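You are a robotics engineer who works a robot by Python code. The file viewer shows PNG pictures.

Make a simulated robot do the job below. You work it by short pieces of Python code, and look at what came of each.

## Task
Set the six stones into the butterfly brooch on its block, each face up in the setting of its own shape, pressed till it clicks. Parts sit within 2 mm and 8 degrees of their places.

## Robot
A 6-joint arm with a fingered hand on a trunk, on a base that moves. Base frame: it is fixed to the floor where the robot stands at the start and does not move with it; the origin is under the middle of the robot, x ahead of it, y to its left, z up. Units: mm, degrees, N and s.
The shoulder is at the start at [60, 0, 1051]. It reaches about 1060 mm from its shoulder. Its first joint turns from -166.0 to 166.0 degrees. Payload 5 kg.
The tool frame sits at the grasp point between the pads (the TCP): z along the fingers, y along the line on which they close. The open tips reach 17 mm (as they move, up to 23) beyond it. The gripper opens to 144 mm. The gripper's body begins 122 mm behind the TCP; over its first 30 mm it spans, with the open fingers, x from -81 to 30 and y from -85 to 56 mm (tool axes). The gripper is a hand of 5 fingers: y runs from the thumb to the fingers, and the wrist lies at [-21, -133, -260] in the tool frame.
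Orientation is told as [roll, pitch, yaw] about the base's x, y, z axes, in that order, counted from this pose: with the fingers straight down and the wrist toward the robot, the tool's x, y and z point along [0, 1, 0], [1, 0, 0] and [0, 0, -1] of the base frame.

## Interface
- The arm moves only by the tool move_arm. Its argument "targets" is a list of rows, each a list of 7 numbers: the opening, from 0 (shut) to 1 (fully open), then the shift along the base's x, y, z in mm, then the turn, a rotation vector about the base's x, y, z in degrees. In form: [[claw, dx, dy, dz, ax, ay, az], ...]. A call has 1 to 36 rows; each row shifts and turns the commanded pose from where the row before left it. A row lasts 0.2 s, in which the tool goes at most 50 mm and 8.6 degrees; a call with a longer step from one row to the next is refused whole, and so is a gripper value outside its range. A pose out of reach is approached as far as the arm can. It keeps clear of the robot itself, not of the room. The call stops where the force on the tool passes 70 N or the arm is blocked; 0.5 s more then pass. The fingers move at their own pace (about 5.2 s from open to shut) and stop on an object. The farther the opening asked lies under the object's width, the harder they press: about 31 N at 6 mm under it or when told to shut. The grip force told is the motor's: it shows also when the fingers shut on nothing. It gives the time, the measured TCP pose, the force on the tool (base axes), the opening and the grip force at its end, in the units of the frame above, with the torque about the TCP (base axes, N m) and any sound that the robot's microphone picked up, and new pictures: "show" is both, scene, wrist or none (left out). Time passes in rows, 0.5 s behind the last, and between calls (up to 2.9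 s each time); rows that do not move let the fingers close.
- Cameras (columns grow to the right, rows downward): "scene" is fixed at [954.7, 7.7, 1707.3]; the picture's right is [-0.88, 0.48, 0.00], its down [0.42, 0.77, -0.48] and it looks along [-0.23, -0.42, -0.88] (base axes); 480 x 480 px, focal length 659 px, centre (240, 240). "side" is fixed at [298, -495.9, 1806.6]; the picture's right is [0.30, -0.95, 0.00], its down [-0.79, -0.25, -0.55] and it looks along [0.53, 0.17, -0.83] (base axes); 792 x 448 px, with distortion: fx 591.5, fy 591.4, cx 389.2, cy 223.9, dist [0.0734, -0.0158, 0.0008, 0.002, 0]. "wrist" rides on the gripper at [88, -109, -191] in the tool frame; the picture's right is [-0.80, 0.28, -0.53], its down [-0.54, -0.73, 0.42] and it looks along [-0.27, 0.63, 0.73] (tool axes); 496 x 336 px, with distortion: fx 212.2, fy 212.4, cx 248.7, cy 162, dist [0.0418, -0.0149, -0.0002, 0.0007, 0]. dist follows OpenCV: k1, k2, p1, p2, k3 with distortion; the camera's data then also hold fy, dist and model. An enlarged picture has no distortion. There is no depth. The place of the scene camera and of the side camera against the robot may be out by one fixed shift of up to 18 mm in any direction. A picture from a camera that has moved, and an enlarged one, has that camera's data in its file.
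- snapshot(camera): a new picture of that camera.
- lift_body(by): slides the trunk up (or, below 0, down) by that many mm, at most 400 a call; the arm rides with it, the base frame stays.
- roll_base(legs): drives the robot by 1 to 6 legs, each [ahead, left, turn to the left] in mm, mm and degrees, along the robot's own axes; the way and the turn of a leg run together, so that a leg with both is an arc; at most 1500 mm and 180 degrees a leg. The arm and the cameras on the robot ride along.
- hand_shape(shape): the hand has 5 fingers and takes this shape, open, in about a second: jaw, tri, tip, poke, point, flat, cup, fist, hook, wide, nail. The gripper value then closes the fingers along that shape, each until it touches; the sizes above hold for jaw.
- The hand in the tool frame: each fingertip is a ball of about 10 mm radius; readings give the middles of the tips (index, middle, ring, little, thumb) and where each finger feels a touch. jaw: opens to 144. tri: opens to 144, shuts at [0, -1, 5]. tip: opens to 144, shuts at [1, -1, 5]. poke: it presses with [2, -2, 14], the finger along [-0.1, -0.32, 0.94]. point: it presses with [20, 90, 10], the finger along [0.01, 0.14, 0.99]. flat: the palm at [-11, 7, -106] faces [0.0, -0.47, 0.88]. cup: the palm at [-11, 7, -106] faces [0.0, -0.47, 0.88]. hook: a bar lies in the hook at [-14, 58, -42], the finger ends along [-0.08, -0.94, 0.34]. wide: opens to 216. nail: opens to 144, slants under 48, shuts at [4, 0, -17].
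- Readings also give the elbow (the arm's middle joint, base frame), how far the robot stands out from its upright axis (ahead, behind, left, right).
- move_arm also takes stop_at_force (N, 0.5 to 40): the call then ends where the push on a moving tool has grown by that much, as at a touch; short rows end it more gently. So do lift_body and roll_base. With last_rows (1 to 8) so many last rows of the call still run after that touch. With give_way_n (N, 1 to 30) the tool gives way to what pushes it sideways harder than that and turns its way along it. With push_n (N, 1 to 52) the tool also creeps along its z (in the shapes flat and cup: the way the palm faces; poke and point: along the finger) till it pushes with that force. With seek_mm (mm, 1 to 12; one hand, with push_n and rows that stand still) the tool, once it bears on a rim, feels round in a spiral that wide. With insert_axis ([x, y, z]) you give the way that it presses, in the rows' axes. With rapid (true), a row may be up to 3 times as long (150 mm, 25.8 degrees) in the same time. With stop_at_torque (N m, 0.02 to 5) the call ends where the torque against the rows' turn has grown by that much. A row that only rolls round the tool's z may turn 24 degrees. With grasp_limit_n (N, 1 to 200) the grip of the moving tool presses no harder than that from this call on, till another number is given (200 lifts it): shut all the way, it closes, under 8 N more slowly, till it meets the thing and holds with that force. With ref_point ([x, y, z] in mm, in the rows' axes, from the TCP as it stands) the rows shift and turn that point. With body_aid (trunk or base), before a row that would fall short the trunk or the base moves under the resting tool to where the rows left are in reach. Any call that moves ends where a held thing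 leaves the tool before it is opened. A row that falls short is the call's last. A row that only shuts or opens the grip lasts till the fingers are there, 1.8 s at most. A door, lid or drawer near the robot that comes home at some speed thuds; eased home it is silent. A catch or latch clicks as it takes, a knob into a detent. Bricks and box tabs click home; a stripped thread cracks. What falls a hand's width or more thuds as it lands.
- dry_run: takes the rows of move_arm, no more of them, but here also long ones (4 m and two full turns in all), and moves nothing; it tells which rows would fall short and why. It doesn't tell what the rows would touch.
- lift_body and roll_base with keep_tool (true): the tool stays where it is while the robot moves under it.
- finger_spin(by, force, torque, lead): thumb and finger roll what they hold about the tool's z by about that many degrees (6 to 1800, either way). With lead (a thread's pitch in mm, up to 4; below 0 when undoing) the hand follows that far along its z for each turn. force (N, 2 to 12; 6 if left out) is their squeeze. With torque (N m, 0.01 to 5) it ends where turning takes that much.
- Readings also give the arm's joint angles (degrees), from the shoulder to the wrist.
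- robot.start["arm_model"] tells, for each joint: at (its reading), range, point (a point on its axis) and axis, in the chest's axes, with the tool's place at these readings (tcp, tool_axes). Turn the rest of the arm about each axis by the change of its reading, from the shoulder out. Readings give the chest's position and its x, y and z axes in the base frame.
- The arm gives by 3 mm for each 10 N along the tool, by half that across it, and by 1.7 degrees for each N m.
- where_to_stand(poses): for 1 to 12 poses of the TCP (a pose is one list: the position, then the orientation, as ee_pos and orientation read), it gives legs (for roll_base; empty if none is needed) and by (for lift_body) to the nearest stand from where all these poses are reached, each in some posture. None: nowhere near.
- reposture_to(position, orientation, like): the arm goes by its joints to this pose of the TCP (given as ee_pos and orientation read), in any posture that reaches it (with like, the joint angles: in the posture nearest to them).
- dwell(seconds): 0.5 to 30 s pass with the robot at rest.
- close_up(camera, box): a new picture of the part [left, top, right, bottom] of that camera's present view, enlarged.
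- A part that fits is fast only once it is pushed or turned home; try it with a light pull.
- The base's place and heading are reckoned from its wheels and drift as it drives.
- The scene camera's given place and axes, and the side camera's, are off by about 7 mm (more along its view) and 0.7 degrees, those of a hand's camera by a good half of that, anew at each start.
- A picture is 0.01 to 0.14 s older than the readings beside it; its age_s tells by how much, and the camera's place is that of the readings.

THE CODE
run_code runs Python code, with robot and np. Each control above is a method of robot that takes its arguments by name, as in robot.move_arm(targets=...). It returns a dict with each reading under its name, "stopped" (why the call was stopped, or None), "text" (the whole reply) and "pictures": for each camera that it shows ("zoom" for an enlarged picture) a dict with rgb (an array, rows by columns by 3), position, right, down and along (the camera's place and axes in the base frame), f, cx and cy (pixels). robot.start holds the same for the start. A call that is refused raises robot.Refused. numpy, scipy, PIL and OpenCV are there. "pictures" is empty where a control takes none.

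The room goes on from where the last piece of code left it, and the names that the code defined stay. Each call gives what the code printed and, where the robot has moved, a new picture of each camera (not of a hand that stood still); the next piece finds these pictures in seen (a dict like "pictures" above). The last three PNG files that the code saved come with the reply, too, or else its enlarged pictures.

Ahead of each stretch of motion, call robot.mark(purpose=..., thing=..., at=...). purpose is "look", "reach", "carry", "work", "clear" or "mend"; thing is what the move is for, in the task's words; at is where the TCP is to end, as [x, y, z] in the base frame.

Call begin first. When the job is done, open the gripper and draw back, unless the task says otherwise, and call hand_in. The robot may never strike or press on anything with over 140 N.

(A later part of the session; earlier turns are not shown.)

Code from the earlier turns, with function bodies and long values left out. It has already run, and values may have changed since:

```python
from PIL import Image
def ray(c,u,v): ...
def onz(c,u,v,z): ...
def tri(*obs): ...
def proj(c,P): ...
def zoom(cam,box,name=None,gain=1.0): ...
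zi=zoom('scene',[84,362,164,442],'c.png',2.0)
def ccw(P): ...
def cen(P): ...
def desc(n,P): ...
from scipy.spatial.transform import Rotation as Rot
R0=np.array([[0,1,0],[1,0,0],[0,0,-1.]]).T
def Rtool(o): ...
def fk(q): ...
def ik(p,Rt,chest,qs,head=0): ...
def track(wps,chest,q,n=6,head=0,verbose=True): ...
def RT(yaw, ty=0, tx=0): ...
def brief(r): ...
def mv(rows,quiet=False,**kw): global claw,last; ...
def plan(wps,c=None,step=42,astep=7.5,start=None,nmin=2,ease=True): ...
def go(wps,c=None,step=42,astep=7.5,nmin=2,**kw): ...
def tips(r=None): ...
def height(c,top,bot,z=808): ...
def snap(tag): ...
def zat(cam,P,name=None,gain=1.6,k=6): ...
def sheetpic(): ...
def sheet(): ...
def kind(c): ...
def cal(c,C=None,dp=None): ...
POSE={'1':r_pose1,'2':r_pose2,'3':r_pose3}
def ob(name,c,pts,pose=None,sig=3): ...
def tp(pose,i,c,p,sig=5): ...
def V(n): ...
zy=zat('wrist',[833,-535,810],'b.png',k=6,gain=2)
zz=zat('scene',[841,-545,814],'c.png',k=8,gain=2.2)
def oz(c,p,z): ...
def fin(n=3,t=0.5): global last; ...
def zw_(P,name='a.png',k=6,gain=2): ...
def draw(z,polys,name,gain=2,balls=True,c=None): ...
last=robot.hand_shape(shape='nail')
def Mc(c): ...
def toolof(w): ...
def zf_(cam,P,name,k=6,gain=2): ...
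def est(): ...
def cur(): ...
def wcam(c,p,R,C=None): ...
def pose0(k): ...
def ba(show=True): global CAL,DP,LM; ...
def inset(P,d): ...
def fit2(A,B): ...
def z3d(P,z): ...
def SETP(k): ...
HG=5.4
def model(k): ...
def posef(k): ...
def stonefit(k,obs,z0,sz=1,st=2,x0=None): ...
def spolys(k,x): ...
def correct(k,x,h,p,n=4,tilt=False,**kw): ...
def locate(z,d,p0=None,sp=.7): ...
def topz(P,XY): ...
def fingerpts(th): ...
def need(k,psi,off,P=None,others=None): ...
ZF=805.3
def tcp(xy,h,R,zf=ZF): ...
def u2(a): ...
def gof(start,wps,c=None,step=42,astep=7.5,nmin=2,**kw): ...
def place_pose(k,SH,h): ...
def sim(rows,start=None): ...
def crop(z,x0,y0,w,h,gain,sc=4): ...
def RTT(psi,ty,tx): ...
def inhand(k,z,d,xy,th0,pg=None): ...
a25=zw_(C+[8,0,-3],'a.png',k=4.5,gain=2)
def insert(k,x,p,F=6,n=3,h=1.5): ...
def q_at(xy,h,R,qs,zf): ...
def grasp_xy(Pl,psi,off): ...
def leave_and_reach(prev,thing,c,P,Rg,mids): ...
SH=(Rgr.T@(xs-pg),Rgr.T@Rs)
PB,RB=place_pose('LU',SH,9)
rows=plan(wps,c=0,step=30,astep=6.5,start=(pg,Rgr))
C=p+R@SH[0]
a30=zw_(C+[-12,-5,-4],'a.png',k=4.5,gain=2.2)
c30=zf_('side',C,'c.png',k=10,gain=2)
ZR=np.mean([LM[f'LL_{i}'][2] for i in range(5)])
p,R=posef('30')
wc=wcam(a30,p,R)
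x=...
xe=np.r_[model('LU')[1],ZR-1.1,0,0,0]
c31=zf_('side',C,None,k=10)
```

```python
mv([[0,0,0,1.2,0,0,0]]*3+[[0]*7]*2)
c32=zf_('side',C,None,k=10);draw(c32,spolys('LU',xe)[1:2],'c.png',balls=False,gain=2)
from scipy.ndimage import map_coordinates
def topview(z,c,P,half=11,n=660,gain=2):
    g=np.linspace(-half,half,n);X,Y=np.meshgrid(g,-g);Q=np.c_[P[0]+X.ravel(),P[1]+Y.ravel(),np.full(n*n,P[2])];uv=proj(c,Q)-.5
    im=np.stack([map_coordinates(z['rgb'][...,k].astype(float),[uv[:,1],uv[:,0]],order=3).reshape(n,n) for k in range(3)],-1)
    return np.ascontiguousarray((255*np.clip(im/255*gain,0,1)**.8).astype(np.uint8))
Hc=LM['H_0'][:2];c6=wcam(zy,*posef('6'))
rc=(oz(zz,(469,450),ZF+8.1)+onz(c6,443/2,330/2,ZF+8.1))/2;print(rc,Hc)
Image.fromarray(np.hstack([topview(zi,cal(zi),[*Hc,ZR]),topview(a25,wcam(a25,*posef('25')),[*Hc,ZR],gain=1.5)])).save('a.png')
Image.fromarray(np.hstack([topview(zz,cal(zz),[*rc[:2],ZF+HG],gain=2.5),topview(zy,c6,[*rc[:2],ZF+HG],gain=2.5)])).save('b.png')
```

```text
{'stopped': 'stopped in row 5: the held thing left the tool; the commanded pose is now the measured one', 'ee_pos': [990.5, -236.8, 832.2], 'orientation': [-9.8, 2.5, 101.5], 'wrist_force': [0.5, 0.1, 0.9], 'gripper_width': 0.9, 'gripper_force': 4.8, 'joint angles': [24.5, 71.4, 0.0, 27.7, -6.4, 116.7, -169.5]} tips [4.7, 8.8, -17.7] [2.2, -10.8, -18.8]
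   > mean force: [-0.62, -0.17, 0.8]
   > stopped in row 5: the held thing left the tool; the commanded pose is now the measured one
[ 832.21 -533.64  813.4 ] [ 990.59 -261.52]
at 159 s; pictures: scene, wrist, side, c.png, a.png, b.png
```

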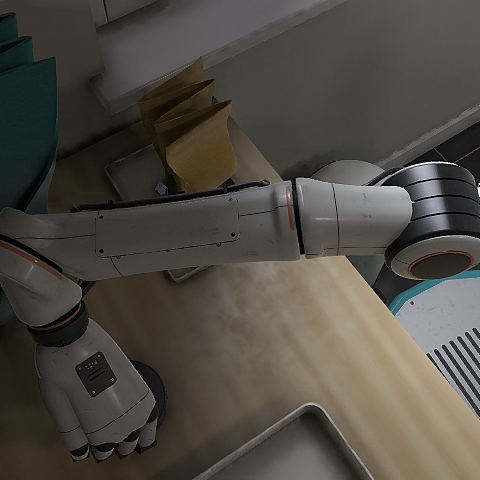

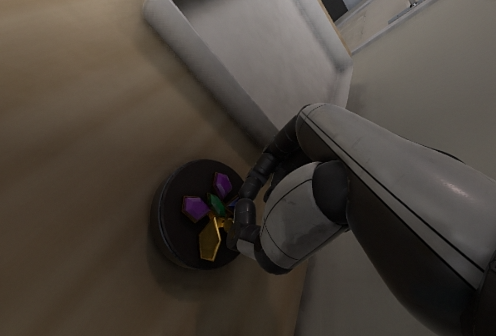

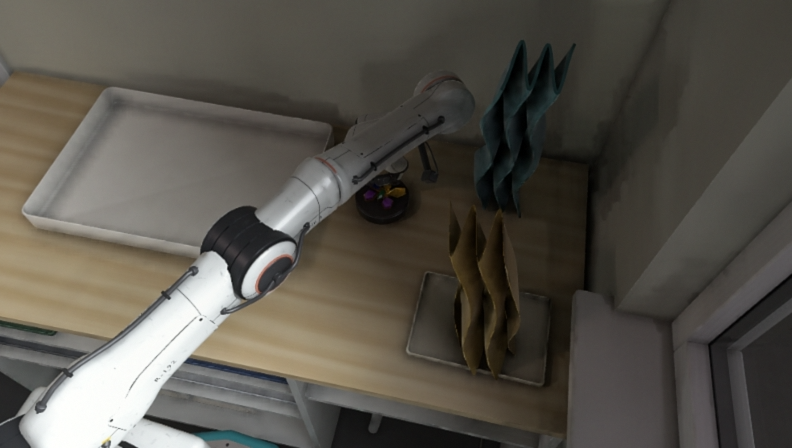

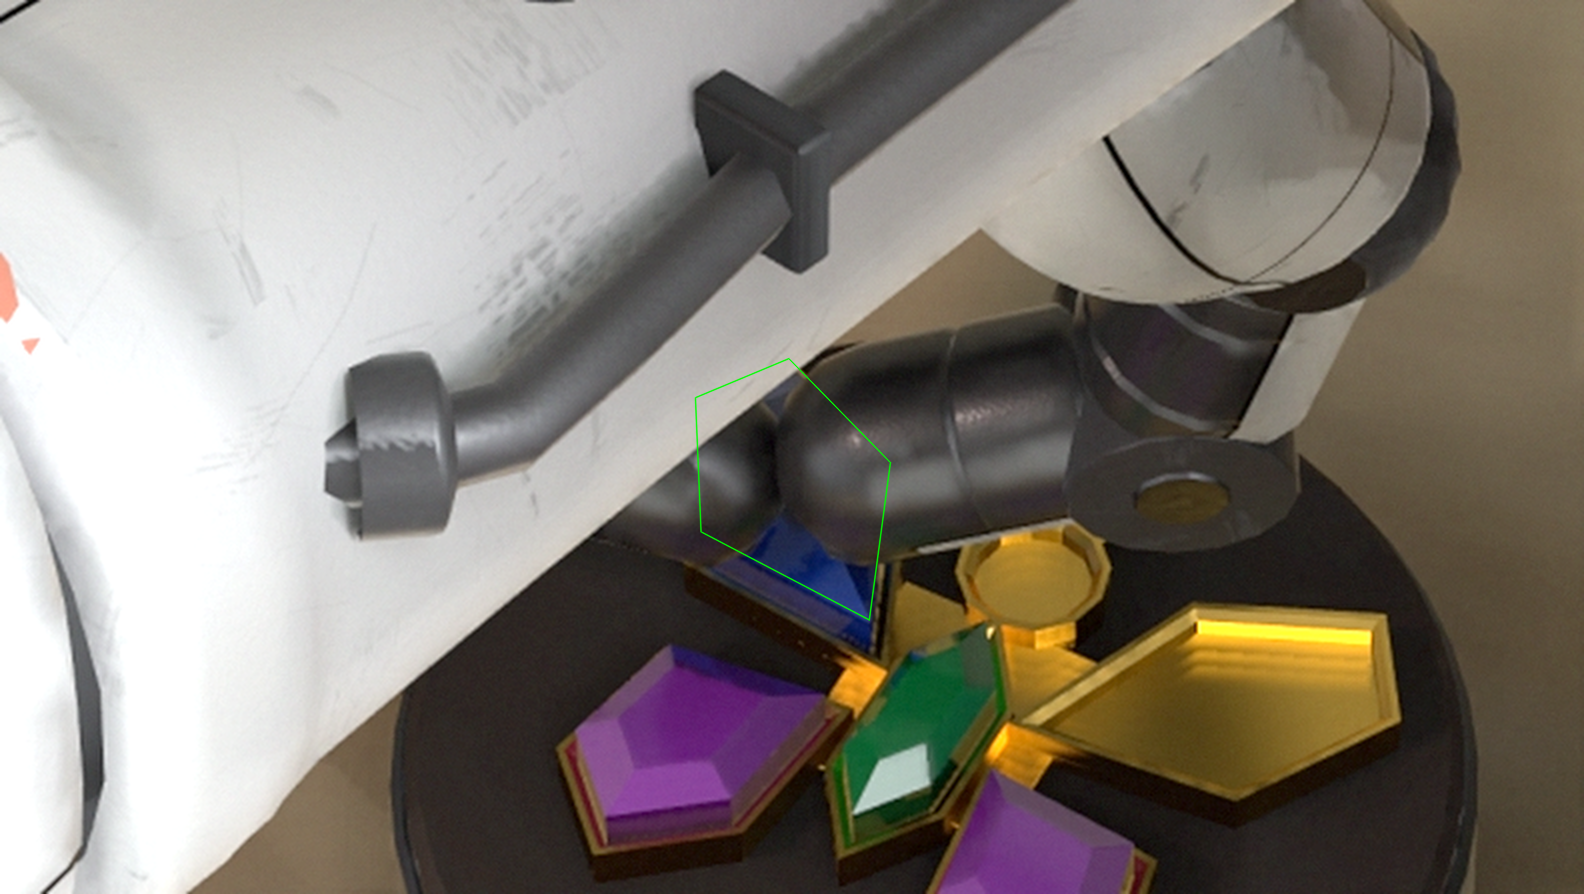

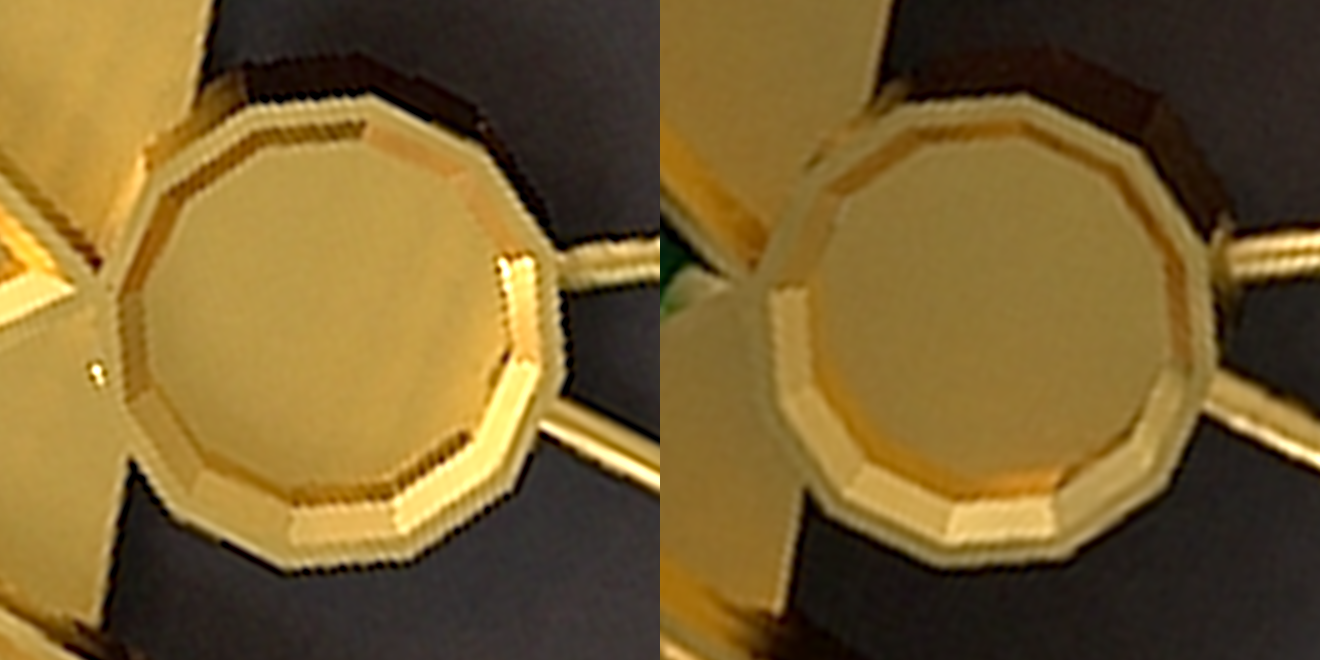

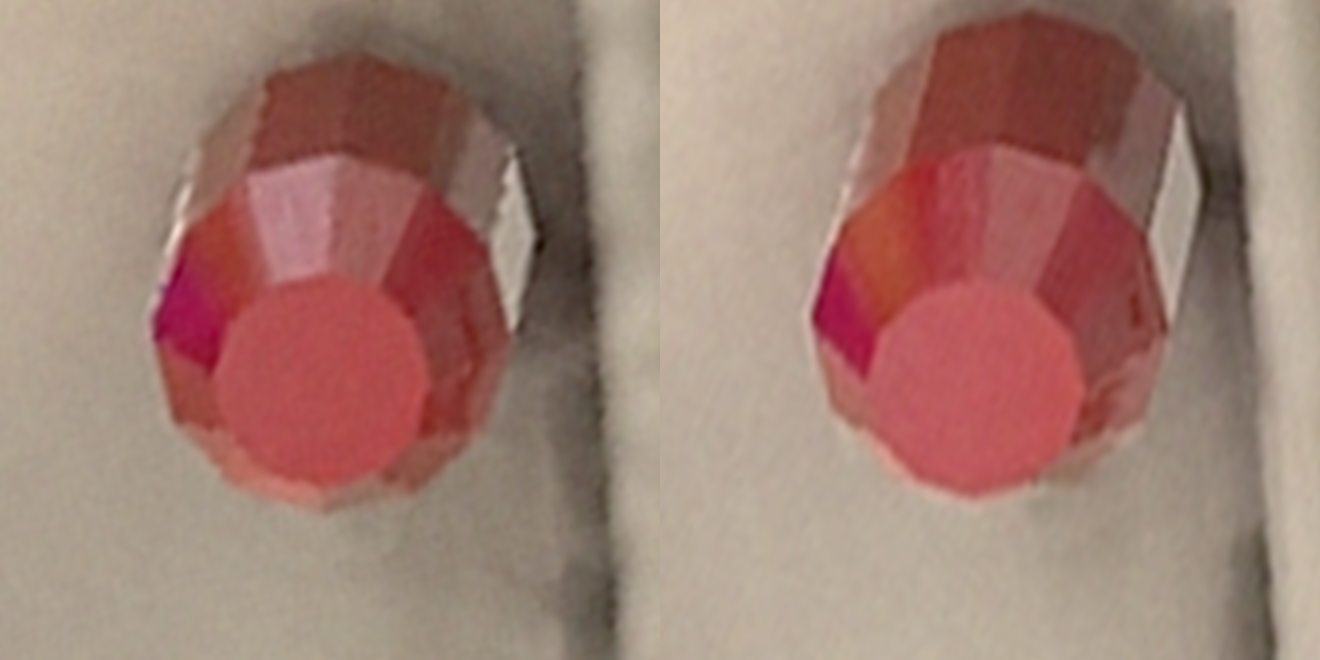

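```python
Hc=Hc+[.05,-.05]
_SETP=SETP
def SETP(k):
    if k=='H':
        a=np.radians(-10.7+30*np.arange(12));return z3d(Hc+7.92*np.c_[np.cos(a),np.sin(a)],ZR)
    return _SETP(k)
print([(a,need('H',a,-1)) for a in(28,31,34,58,61,64)])
psi=-80;Rg=RTT(psi,0,1);P=tcp(rc[:2]-1.3*u2(psi+90),2.9,Rg);print(P)
xr=np.r_[rc[:2],ZF,0,0,8.7]
leave_and_reach('blue stone (left upper wing)','red stone (head)',14/144,P,Rg,[([940,-280,885],RTT(60,5,3)),([860,-400,895],RTT(-15,0,6))])
a33=zw_(rc+[-15,0,0],None,k=4.5);draw(a33,[spolys('H',xr)[1],V('b1')],'a.png',c=wcam(a33,*est()))
b33=zf_('scene',[970,-257,832],'b.png',k=6,gain=2);print(est()[0])
```

```text
[(28, {'RU': 4.2}), (31, {'RU': 4.4}), (34, {'RU': 4.6}), (58, {'LU': 1.7, 'RU': 5.2}), (61, {'LU': 2.4, 'RU': 5.2}), (64, {'LU': 2.8, 'RU': 5.2})]
[ 827.42 -534.68  802.2 ]
{'stopped': None, 'ee_pos': [827.1, -533.4, 817.9], 'orientation': [-0.2, 1.0, -80.3], 'wrist_force': [-0.5, 0.4, -0.7], 'gripper_width': 13.4, 'gripper_force': 0.0, 'joint angles': [36.9, 39.7, 0.0, 87.4, -56.6, 39.7, 68.2]} tips [3.6, 17.8, -14.5] [3.3, -18.7, -18.3]
[ 827.14 -533.14  818.3 ]
at 166 s; pictures: scene, wrist, side, a.png, b.png
```

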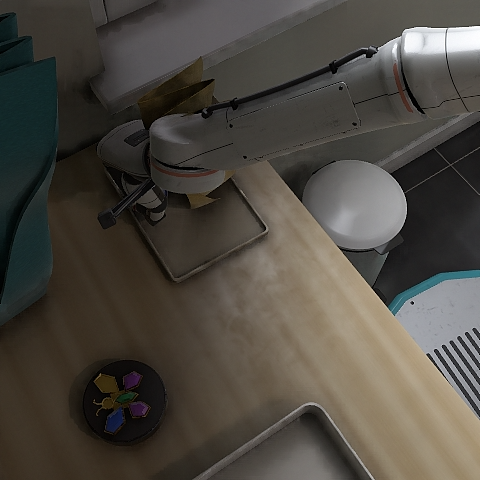

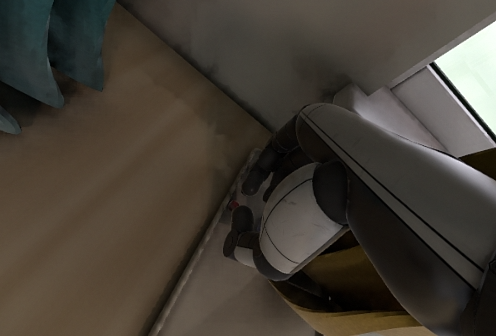

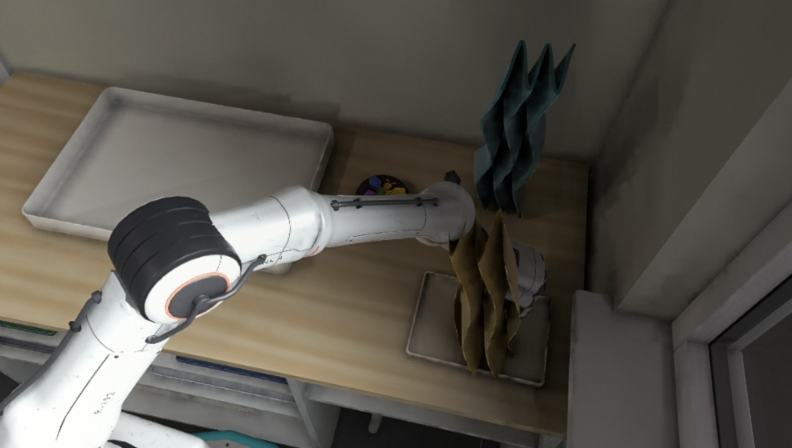

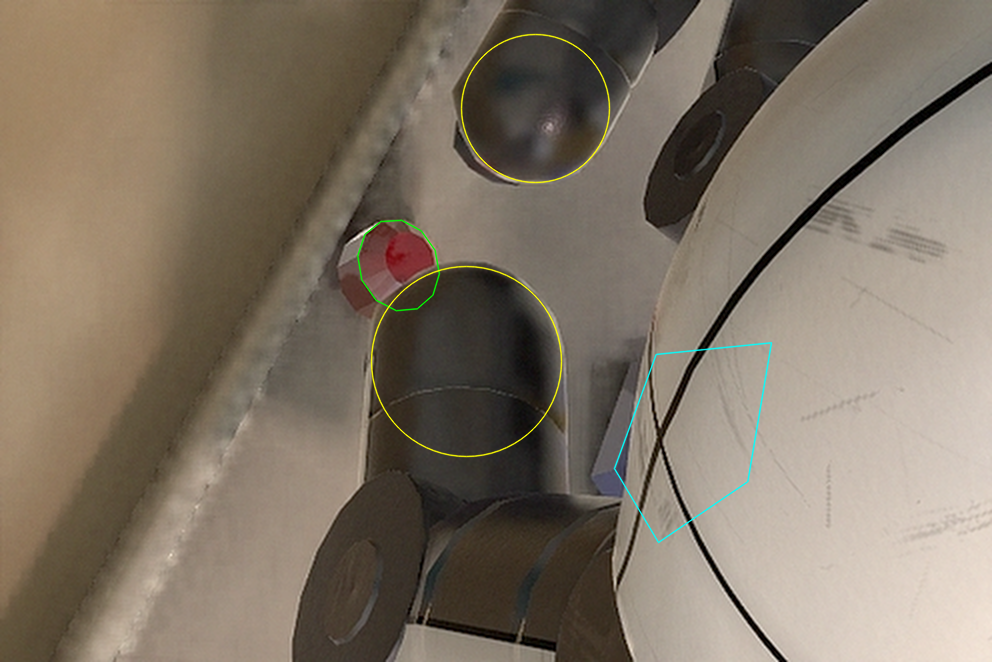

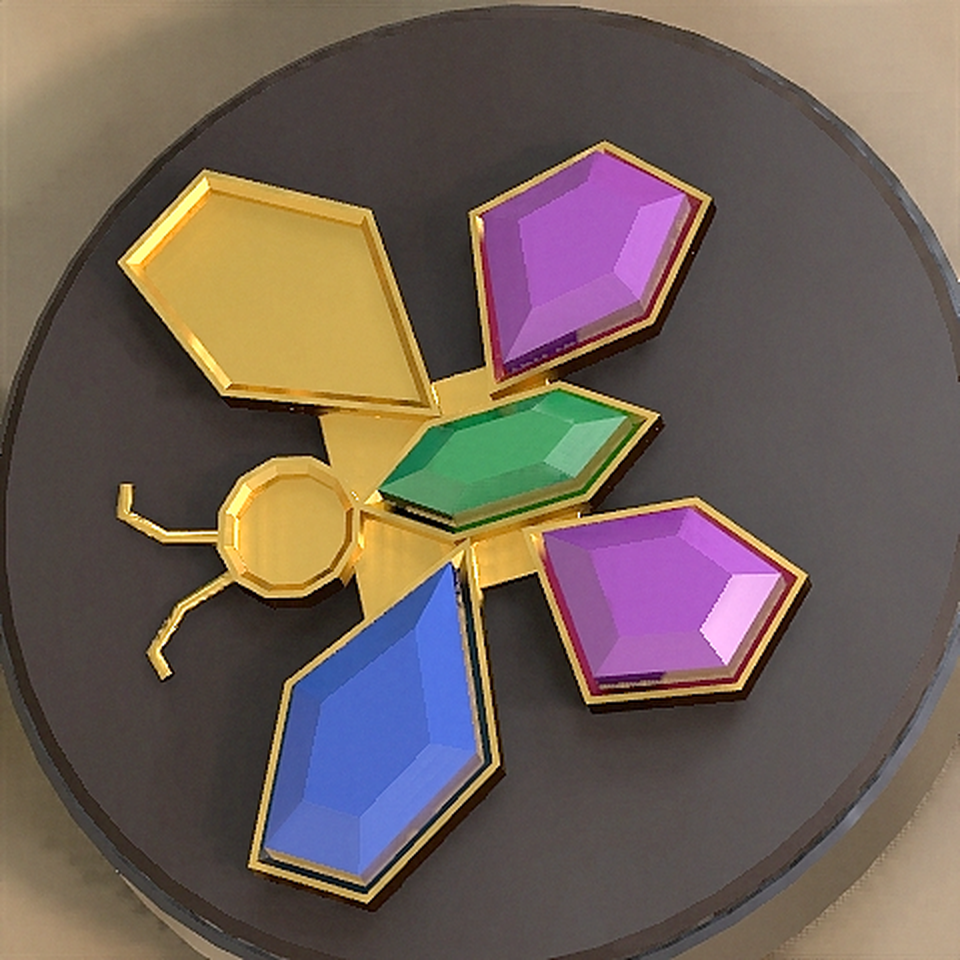

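```python
p,R=est();p[2]=(p[2]+P[2]+15)/2
gof((p,R),[(P+[0,0,4],Rg),(P,Rg)],step=3.5,stop_at_force=2.5)
print(est()[0],P)
a34=zw_(rc,'b.png',k=7,gain=3)
if not last['stopped']:
    mv([[0]*7]*4,grasp_limit_n=5)
    a35=zw_(rc,'a.png',k=7,gain=3)
pg,Rgr=est();pg=(pg+P)/2
```

```text
{'stopped': None, 'ee_pos': [827.5, -536.8, 802.1], 'orientation': [-0.2, 1.0, -79.8], 'wrist_force': [-0.9, -1.1, 1.2], 'gripper_width': 13.2, 'gripper_force': 0.0, 'joint angles': [37.1, 41.2, 0.0, 87.3, -57.6, 38.2, 69.6]} tips [3.9, 17.8, -16.2] [3.3, -18.7, -18.3]
   > touch: [[11.7, 17.8, -10.5], -, -, -, -]
[ 827.74 -536.73  802.58] [ 827.42 -534.68  802.2 ]
{'stopped': None, 'ee_pos': [825.9, -536.7, 800.6], 'orientation': [-0.2, 1.0, -79.8], 'wrist_force': [-1.1, -1.1, 0.1], 'gripper_width': 3.4, 'gripper_force': 2.9, 'joint angles': [37.2, 41.3, 0.0, 87.3, -57.6, 38.1, 69.8]} tips [4.9, 12.2, -15.2] [2.9, -13.5, -18.1]
   > mean force: [-0.94, -0.92, 0.8]
   > touch: [[7.1, 8.5, -9.6], -, -, -, [5.4, -5.7, -7.0]]
at 169 s; pictures: scene, wrist, side, b.png, a.png
```

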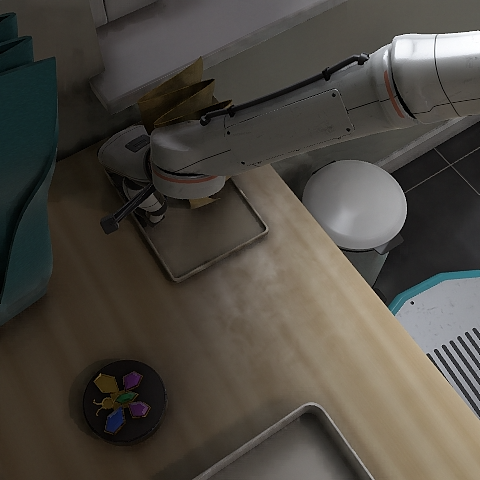

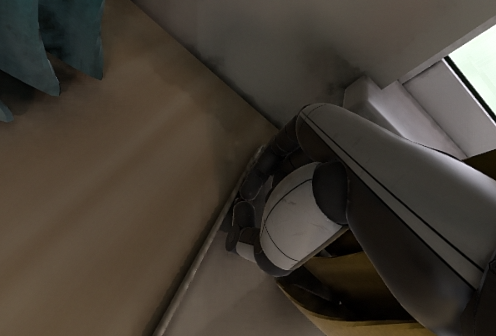

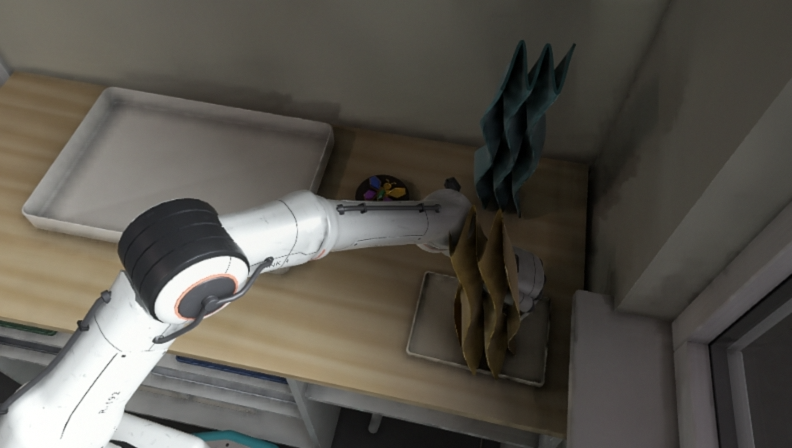

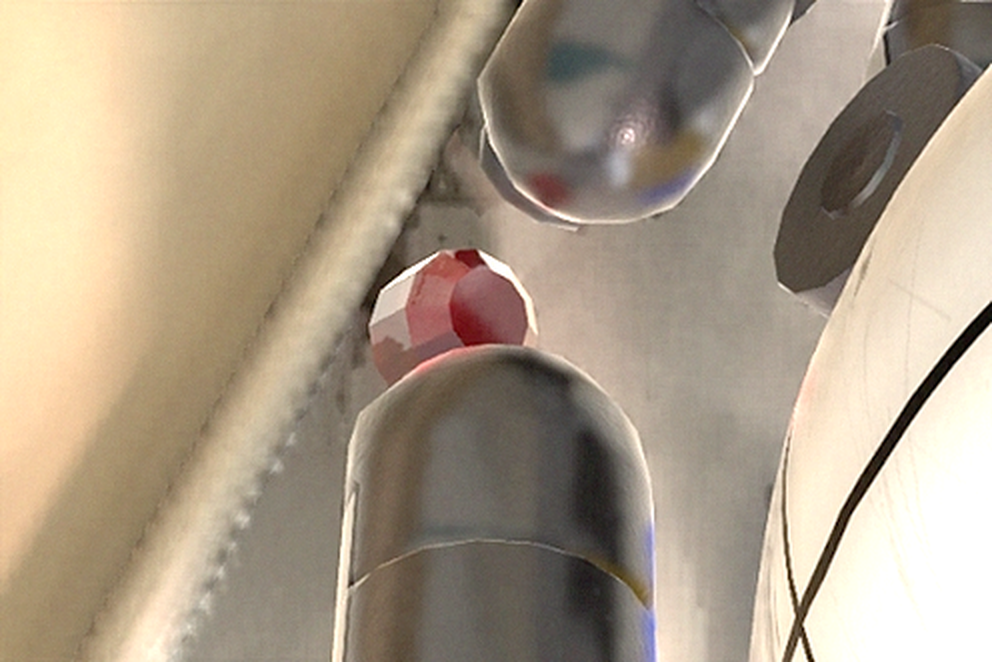

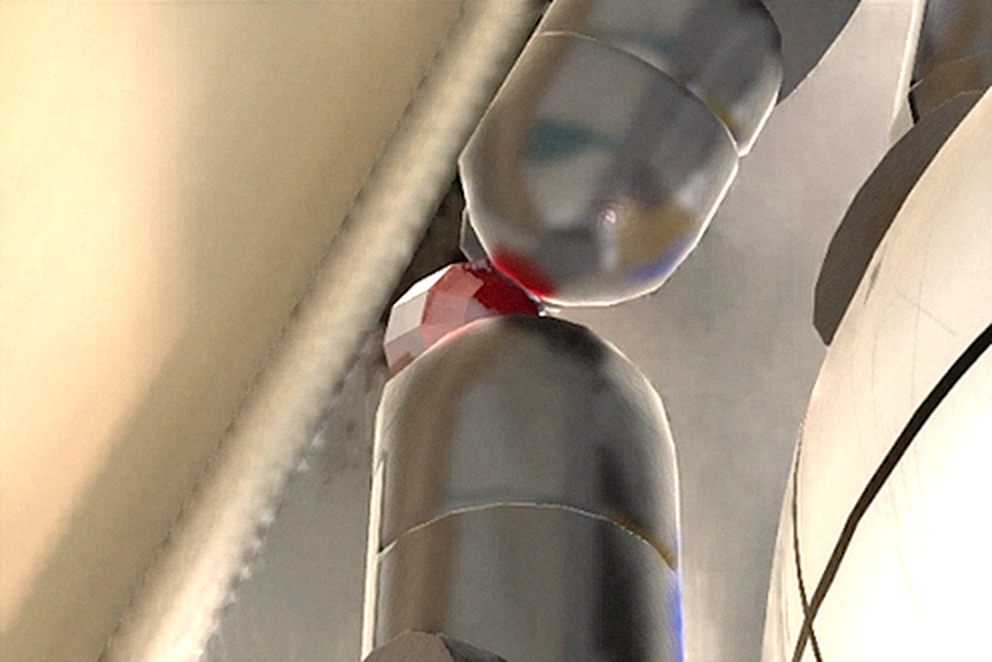

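```python
Image.fromarray(np.hstack([crop(a34,355,235,200,160,2.5),crop(a35,365,235,200,160,2.5)])).save('a.png')
```

```text
at 169 s; pictures: a.png
```

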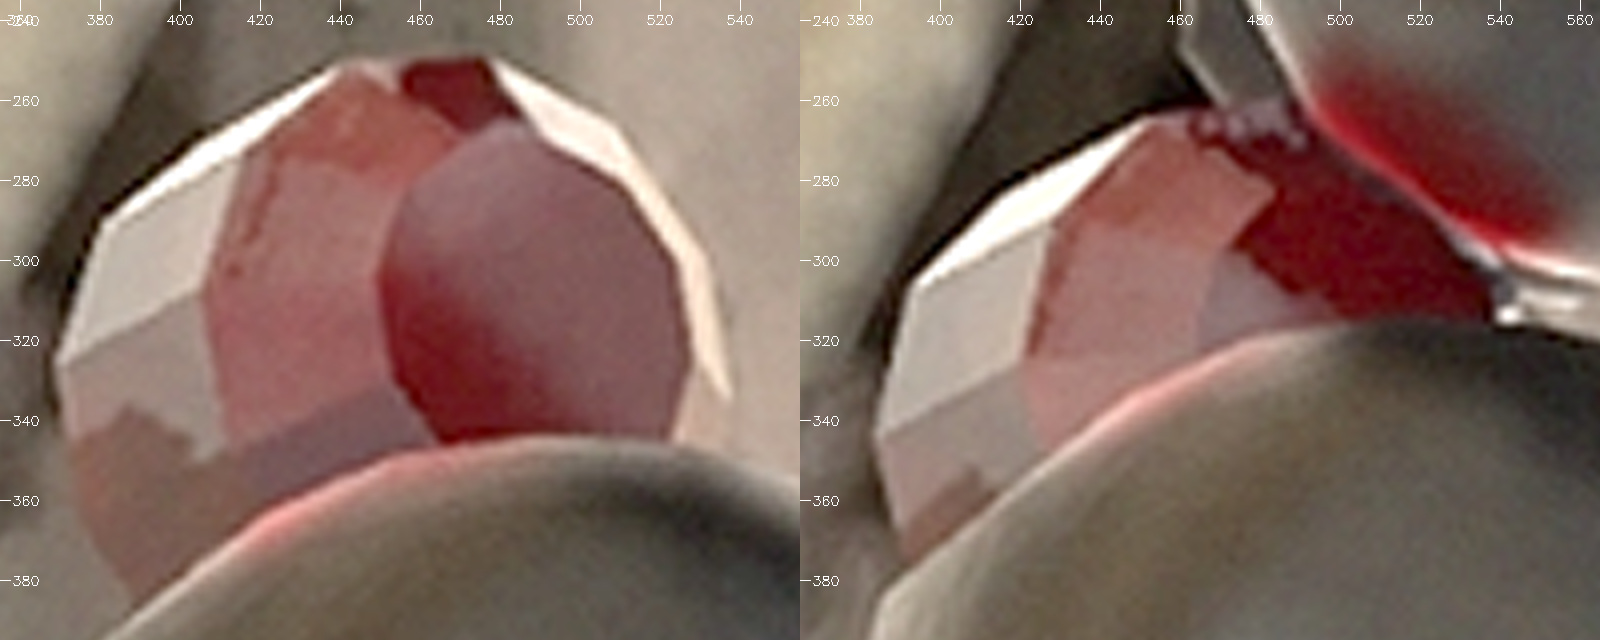

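```python
SH,pg,Rgr=inhand('H',a35,dict(t11=(451,264),t0=(429,290),t1=(421,324),b0=(394,307),b1=(384,343),c0=(473,296),c1=(464,322)),rc,8.7,pg=np.array([827,-536.3,801.9]))
for k in range(12):
    S=(SH[0],SH[1]@Rot.from_euler('z',30*k,degrees=True).as_matrix());PB,RB=place_pose('H',S,7);yw=Rot.from_matrix(RB@R0.T).as_euler('xyz',degrees=True)[2]
    if 27<=yw<57: break
SH=S;KH=k;print(k,SH[0],PB,yw)
wps=[(pg+[-2,0,22],Rgr),([880,-430,885],RTT(-35,0,6)),(PB+[-14,-22,24],RB),(PB,RB)]
rows=plan(wps,c=0,step=28,astep=6.5,start=(pg,Rgr));o=sim(rows,(pg,Rgr))
robot.mark(purpose='carry',thing='red stone (head)',at=[float(v) for v in PB-[0,0,8]])
mv(rows)
POSE['36']=last;p,R=est();C=p+R@SH[0];print(p)
a36=zw_(C+[-8,0,-4],'a.png',k=4.5,gain=2.2);b36=zf_('scene',C,'b.png',k=8,gain=2.5);c36=zf_('side',C,'c.png',k=10,gain=2)
```

```text
stone [ 832.7  -535.04  805.31   -0.04   -0.56   14.13] off [-157.94 -273.46] height over rim -27.8 rms 0.54 sd [0.14 0.26 0.2  0.87 0.83 2.14]
7 [ 5.81 -0.29 -3.43] [ 995.61 -264.63  836.7 ] 56.10270405109494
rows 24 max step [ 1.  3.  0.  5.  8.  6. 12.  0.] min j5 31.0 end [  28.   59.    0.   50.   14.   84. -121.    0.]
{'stopped': None, 'ee_pos': [994.3, -264.8, 836.0], 'orientation': [0.2, 1.1, 56.1], 'wrist_force': [0.5, -0.3, 0.4], 'gripper_width': 3.8, 'gripper_force': 2.1, 'joint angles': [27.8, 59.4, 0.0, 49.5, 13.7, 84.4, -120.7]} tips [3.9, 12.8, -15.1] [2.7, -13.1, -17.9]
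   > touch: [[5.1, 5.6, -8.6], -, -, -, [3.1, -6.0, -7.2]]
[ 995.18 -264.82  836.64]
at 174 s; pictures: scene, wrist, side, a.png, b.png, c.png
```

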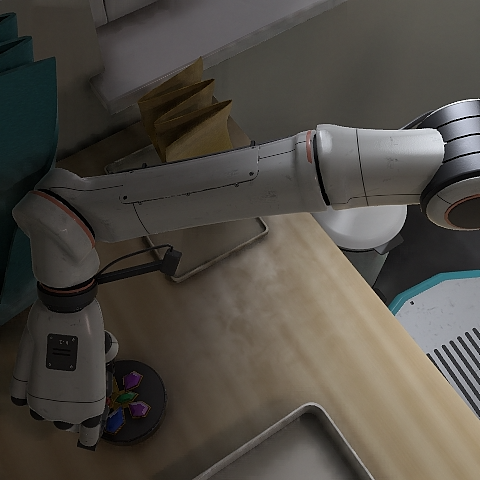

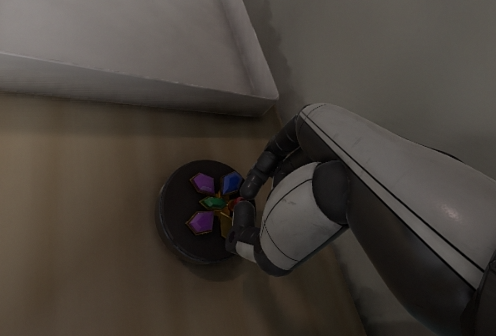

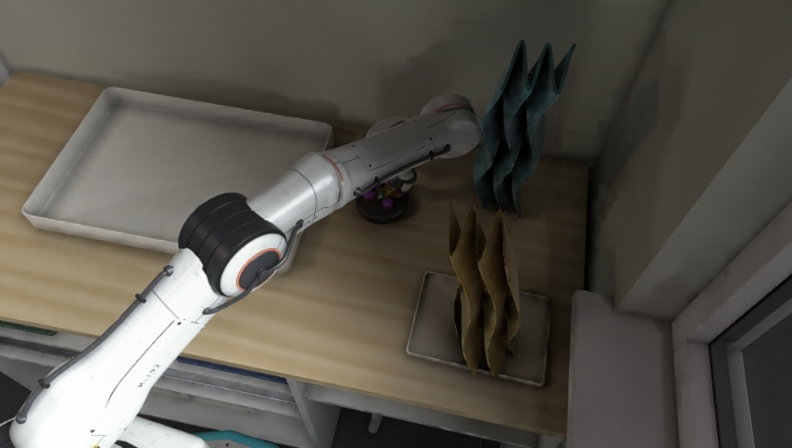

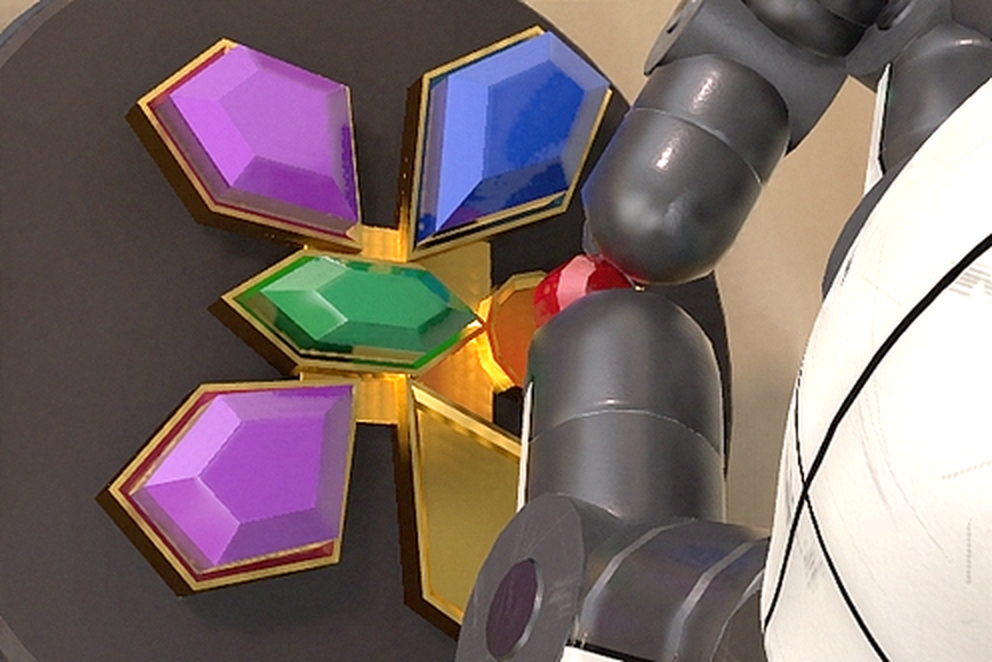

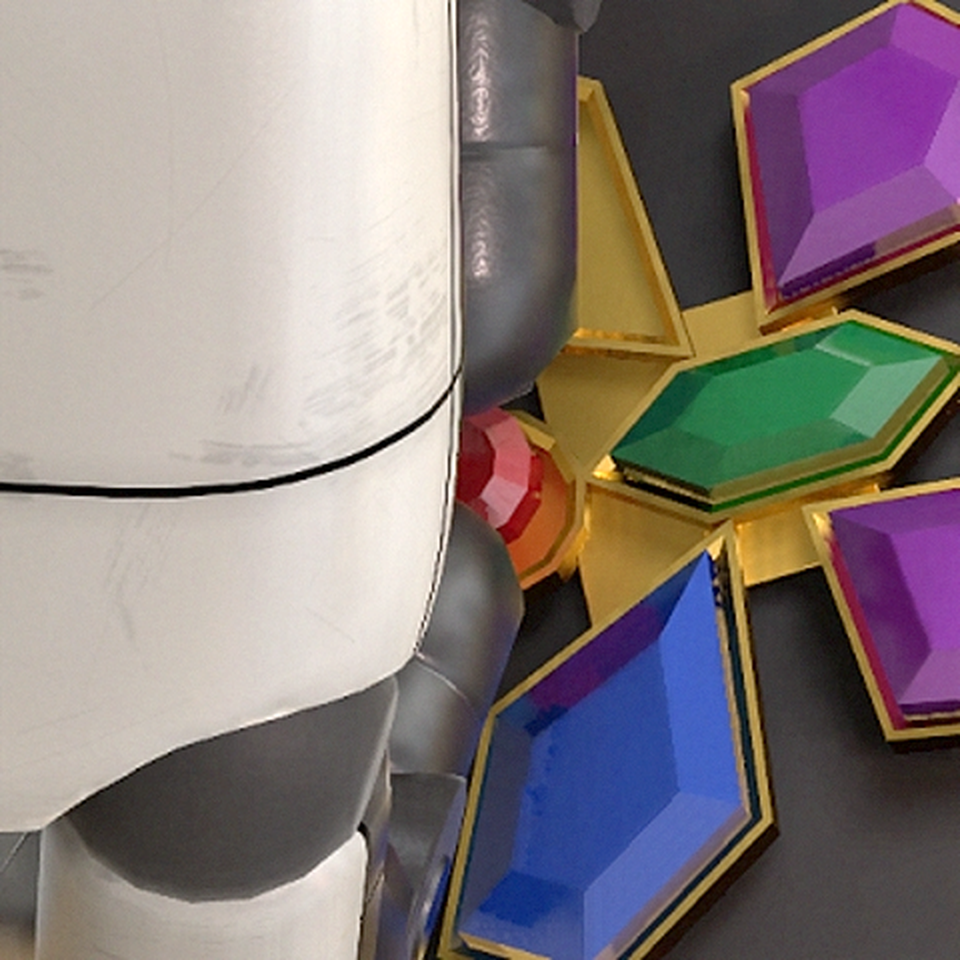

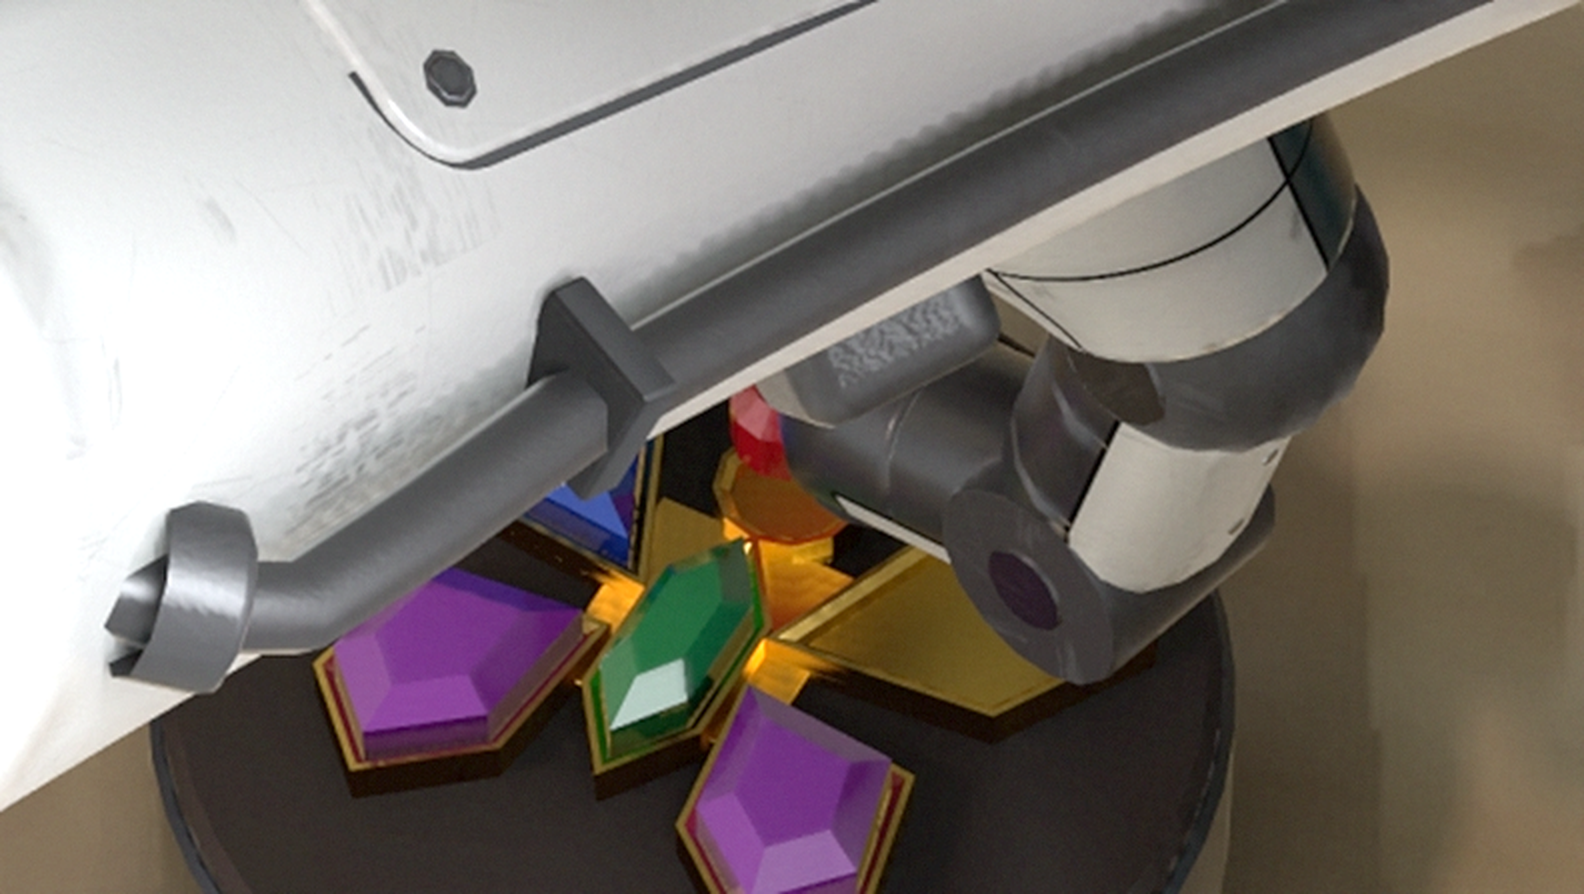

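```python
p,R=locate(a36,dict(LL_3=(223,38),LL_2=(138,103),LL_1=(210,209),LU_1=(423,74),LU_2=(536,26),LU_4=(565,211),B_3=(222,297),RL_3=(109,488),RL_2=(192,592),RL_1=(339,564),RL_4=(201,383)));wc=wcam(a36,p,R)
x0=np.r_[p+R@SH[0],0,0,0];print(x0)
for nm,c in(('w',wc),('sc',cal(b36)),('si',cal(c36))):
    for a,Pn in zip('btc',spolys('H',x0)): print(nm,a,{i:tuple(int(v) for v in (proj(c,Pn[i])[0]*2).round()) for i in range(3,9)})
Image.fromarray(np.hstack([crop(a36,520,235,110,110,2.2,6),crop(b36,445,395,110,160,2.5,6)[:660]])).save('a.png')
Image.fromarray(np.hstack([crop(b36,445,395,110,160,2.5,6),crop(c36,705,360,110,160,2,6)])).save('b.png')
```

```text
tool [ 996.2  -264.56  836.85] shift [ 1.02  0.26  0.21 -0.01 -0.01 -0.01] res [ 0.75  0.66 -1.25 -1.06  0.68  1.36  0.64  1.01  1.01  0.69  0.22 -0.5  -0.6  -0.39 -1.22  0.95  2.29 -1.93 -0.14 -2.44 -0.84  1.54]
[ 991.27 -261.51  840.31    0.      0.      0.  ]
w b {3: (575, 269), 4: (554, 273), 5: (538, 288), 6: (533, 311), 7: (540, 336), 8: (556, 355)}
w t {3: (596, 257), 4: (575, 260), 5: (560, 275), 6: (555, 299), 7: (561, 324), 8: (578, 344)}
w c {3: (608, 269), 4: (596, 271), 5: (587, 280), 6: (584, 295), 7: (588, 310), 8: (598, 322)}
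sc b {3: (484, 557), 4: (518, 537), 5: (539, 504), 6: (541, 466), 7: (524, 435), 8: (492, 417)}
sc t {3: (474, 541), 4: (508, 521), 5: (529, 487), 6: (531, 450), 7: (513, 418), 8: (481, 400)}
sc c {3: (462, 505), 4: (483, 493), 5: (495, 472), 6: (497, 450), 7: (486, 430), 8: (467, 420)}
si b {3: (741, 415), 4: (734, 438), 5: (743, 461), 6: (764, 478), 7: (793, 483), 8: (822, 476)}
si t {3: (741, 383), 4: (734, 406), 5: (742, 429), 6: (764, 446), 7: (793, 451), 8: (822, 444)}
si c {3: (761, 376), 4: (757, 390), 5: (762, 403), 6: (775, 413), 7: (792, 417), 8: (810, 413)}
at 174 s; pictures: a.png, b.png
```

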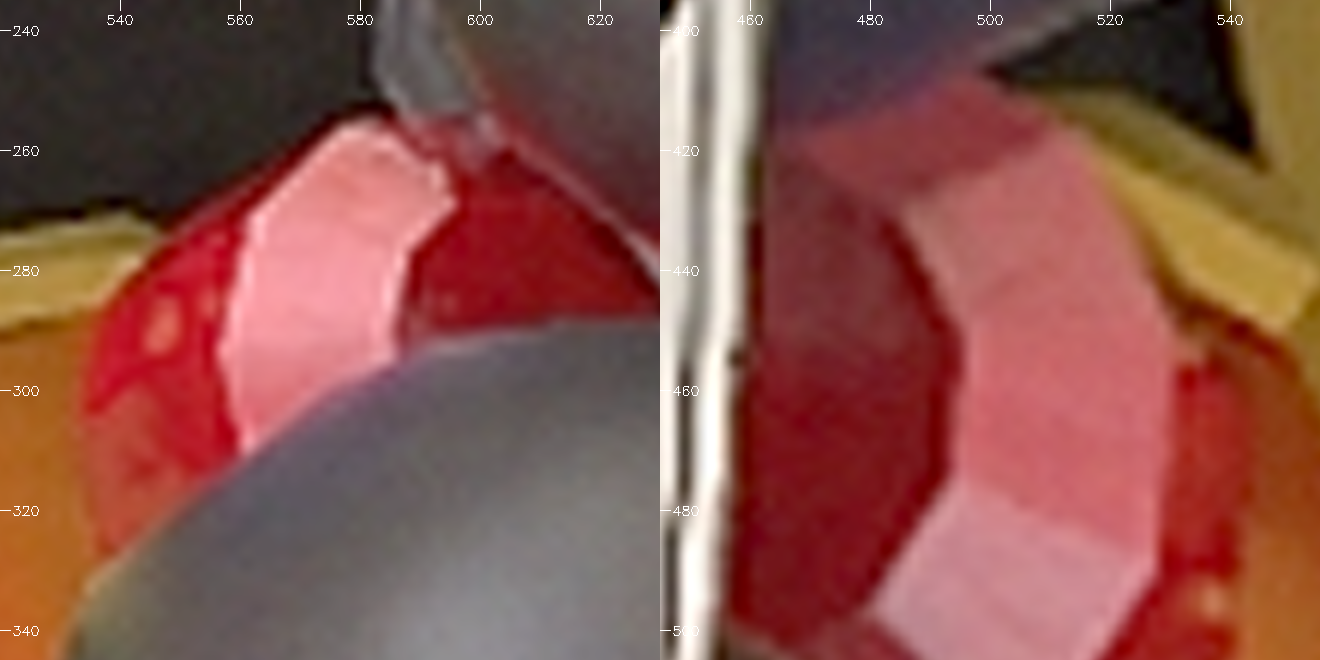

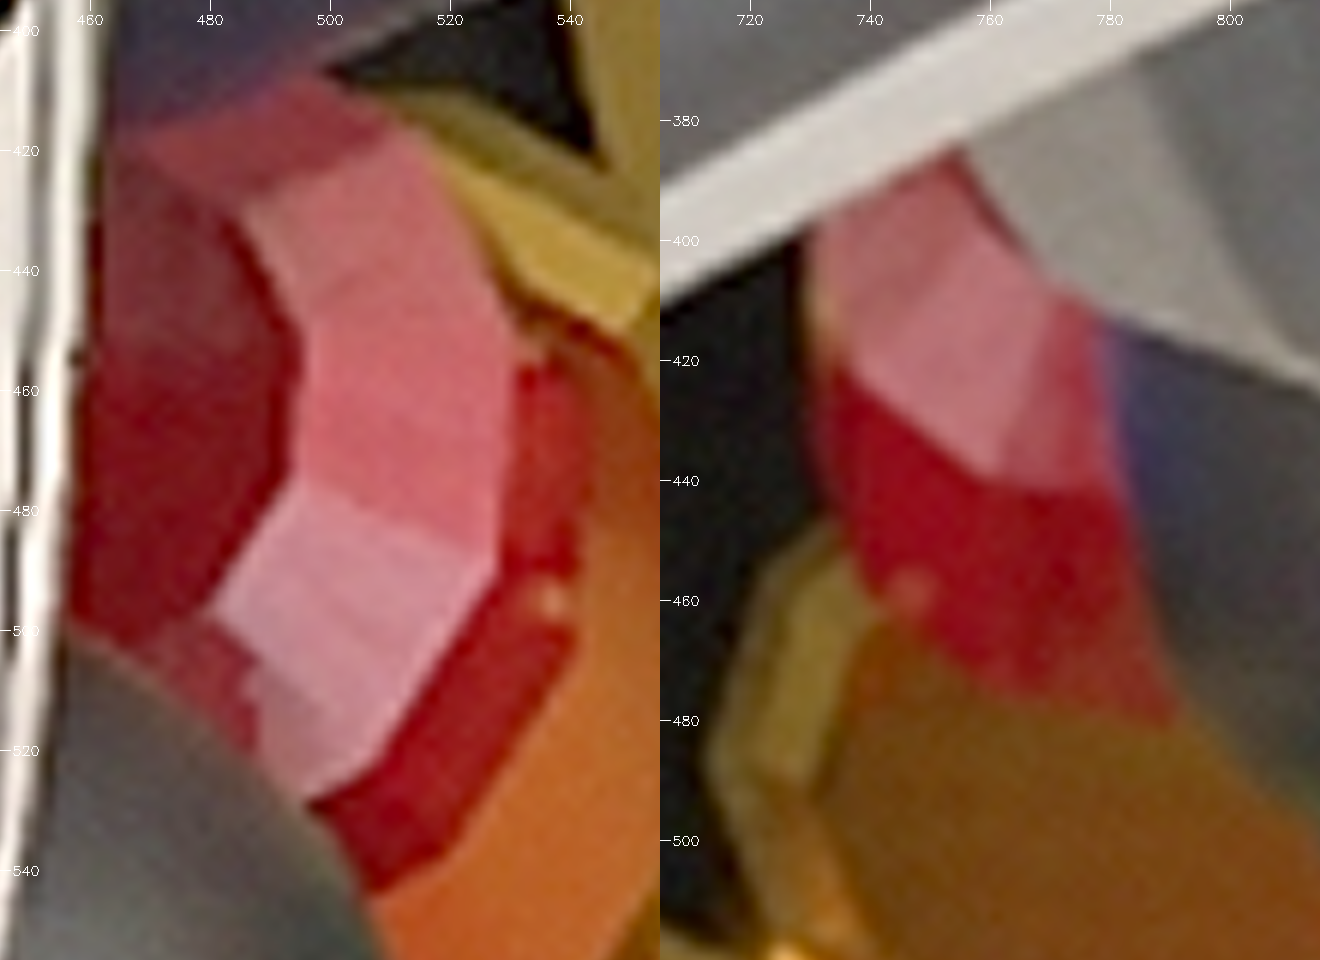

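```python
x=stonefit('H',[(wc,dict(t4=(576,256),t5=(561,271),t6=(556,294),b6=(533,305),b5=(538,285))),(cal(b36),dict(t4=(508,523),t5=(528,489),t6=(530,450),t7=(513,417),c5=(494,475),c4=(481,496),b4=(520,537),b5=(541,503))),(cal(c36),dict(t5=(737,422),t6=(760,439)))],x0[2],sz=.5,x0=x0)
robot.mark(purpose='work',thing='red stone (head)',at=[995.5,-265,828])
if np.linalg.norm(x[:2]-model('H')[1])<2.5:
    x[0]+=.3;x[5]=0
    insert('H',x,p,F=9,n=3,h=1);print(est()[0])
xe=np.r_[model('H')[1],ZR-1.1,0,0,0]
a37=zw_(C+[-8,0,-8],'a.png',k=4.5,gain=2.2);b37=zf_('scene',C,None,k=8);draw(b37,spolys('H',xe)[1:2],'b.png',balls=False,gain=2.5);c37=zf_('side',C,None,k=10);draw(c37,spolys('H',xe)[1:2],'c.png',balls=False,gain=2)
```

```text
stone [ 991.04 -261.24  840.85   -0.46    2.36   -0.34] off [0.4  0.33] height over rim 7.74 rms 0.49 sd [0.14 0.16 0.19 1.11 1.08 1.38]
{'stopped': 'stopped in row 2: the held thing left the tool; the commanded pose is now the measured one', 'ee_pos': [995.3, -265.2, 835.0], 'orientation': [0.1, 1.1, 56.0], 'wrist_force': [-0.5, -0.1, 1.1], 'gripper_width': 0.0, 'gripper_force': 1.5, 'joint angles': [27.8, 59.5, 0.0, 49.7, 13.9, 84.1, -120.9]} tips [5.3, 9.1, -15.3] [3.4, -10.9, -18.6]
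   > touch: [[4.9, 2.2, -8.9], -, -, -, [4.9, -2.9, -8.9]]
   > stopped in row 2: the held thing left the tool; the commanded pose is now the measured one
[ 995.75 -264.73  834.74]
at 175 s; pictures: scene, wrist, side, a.png, b.png, c.png
```

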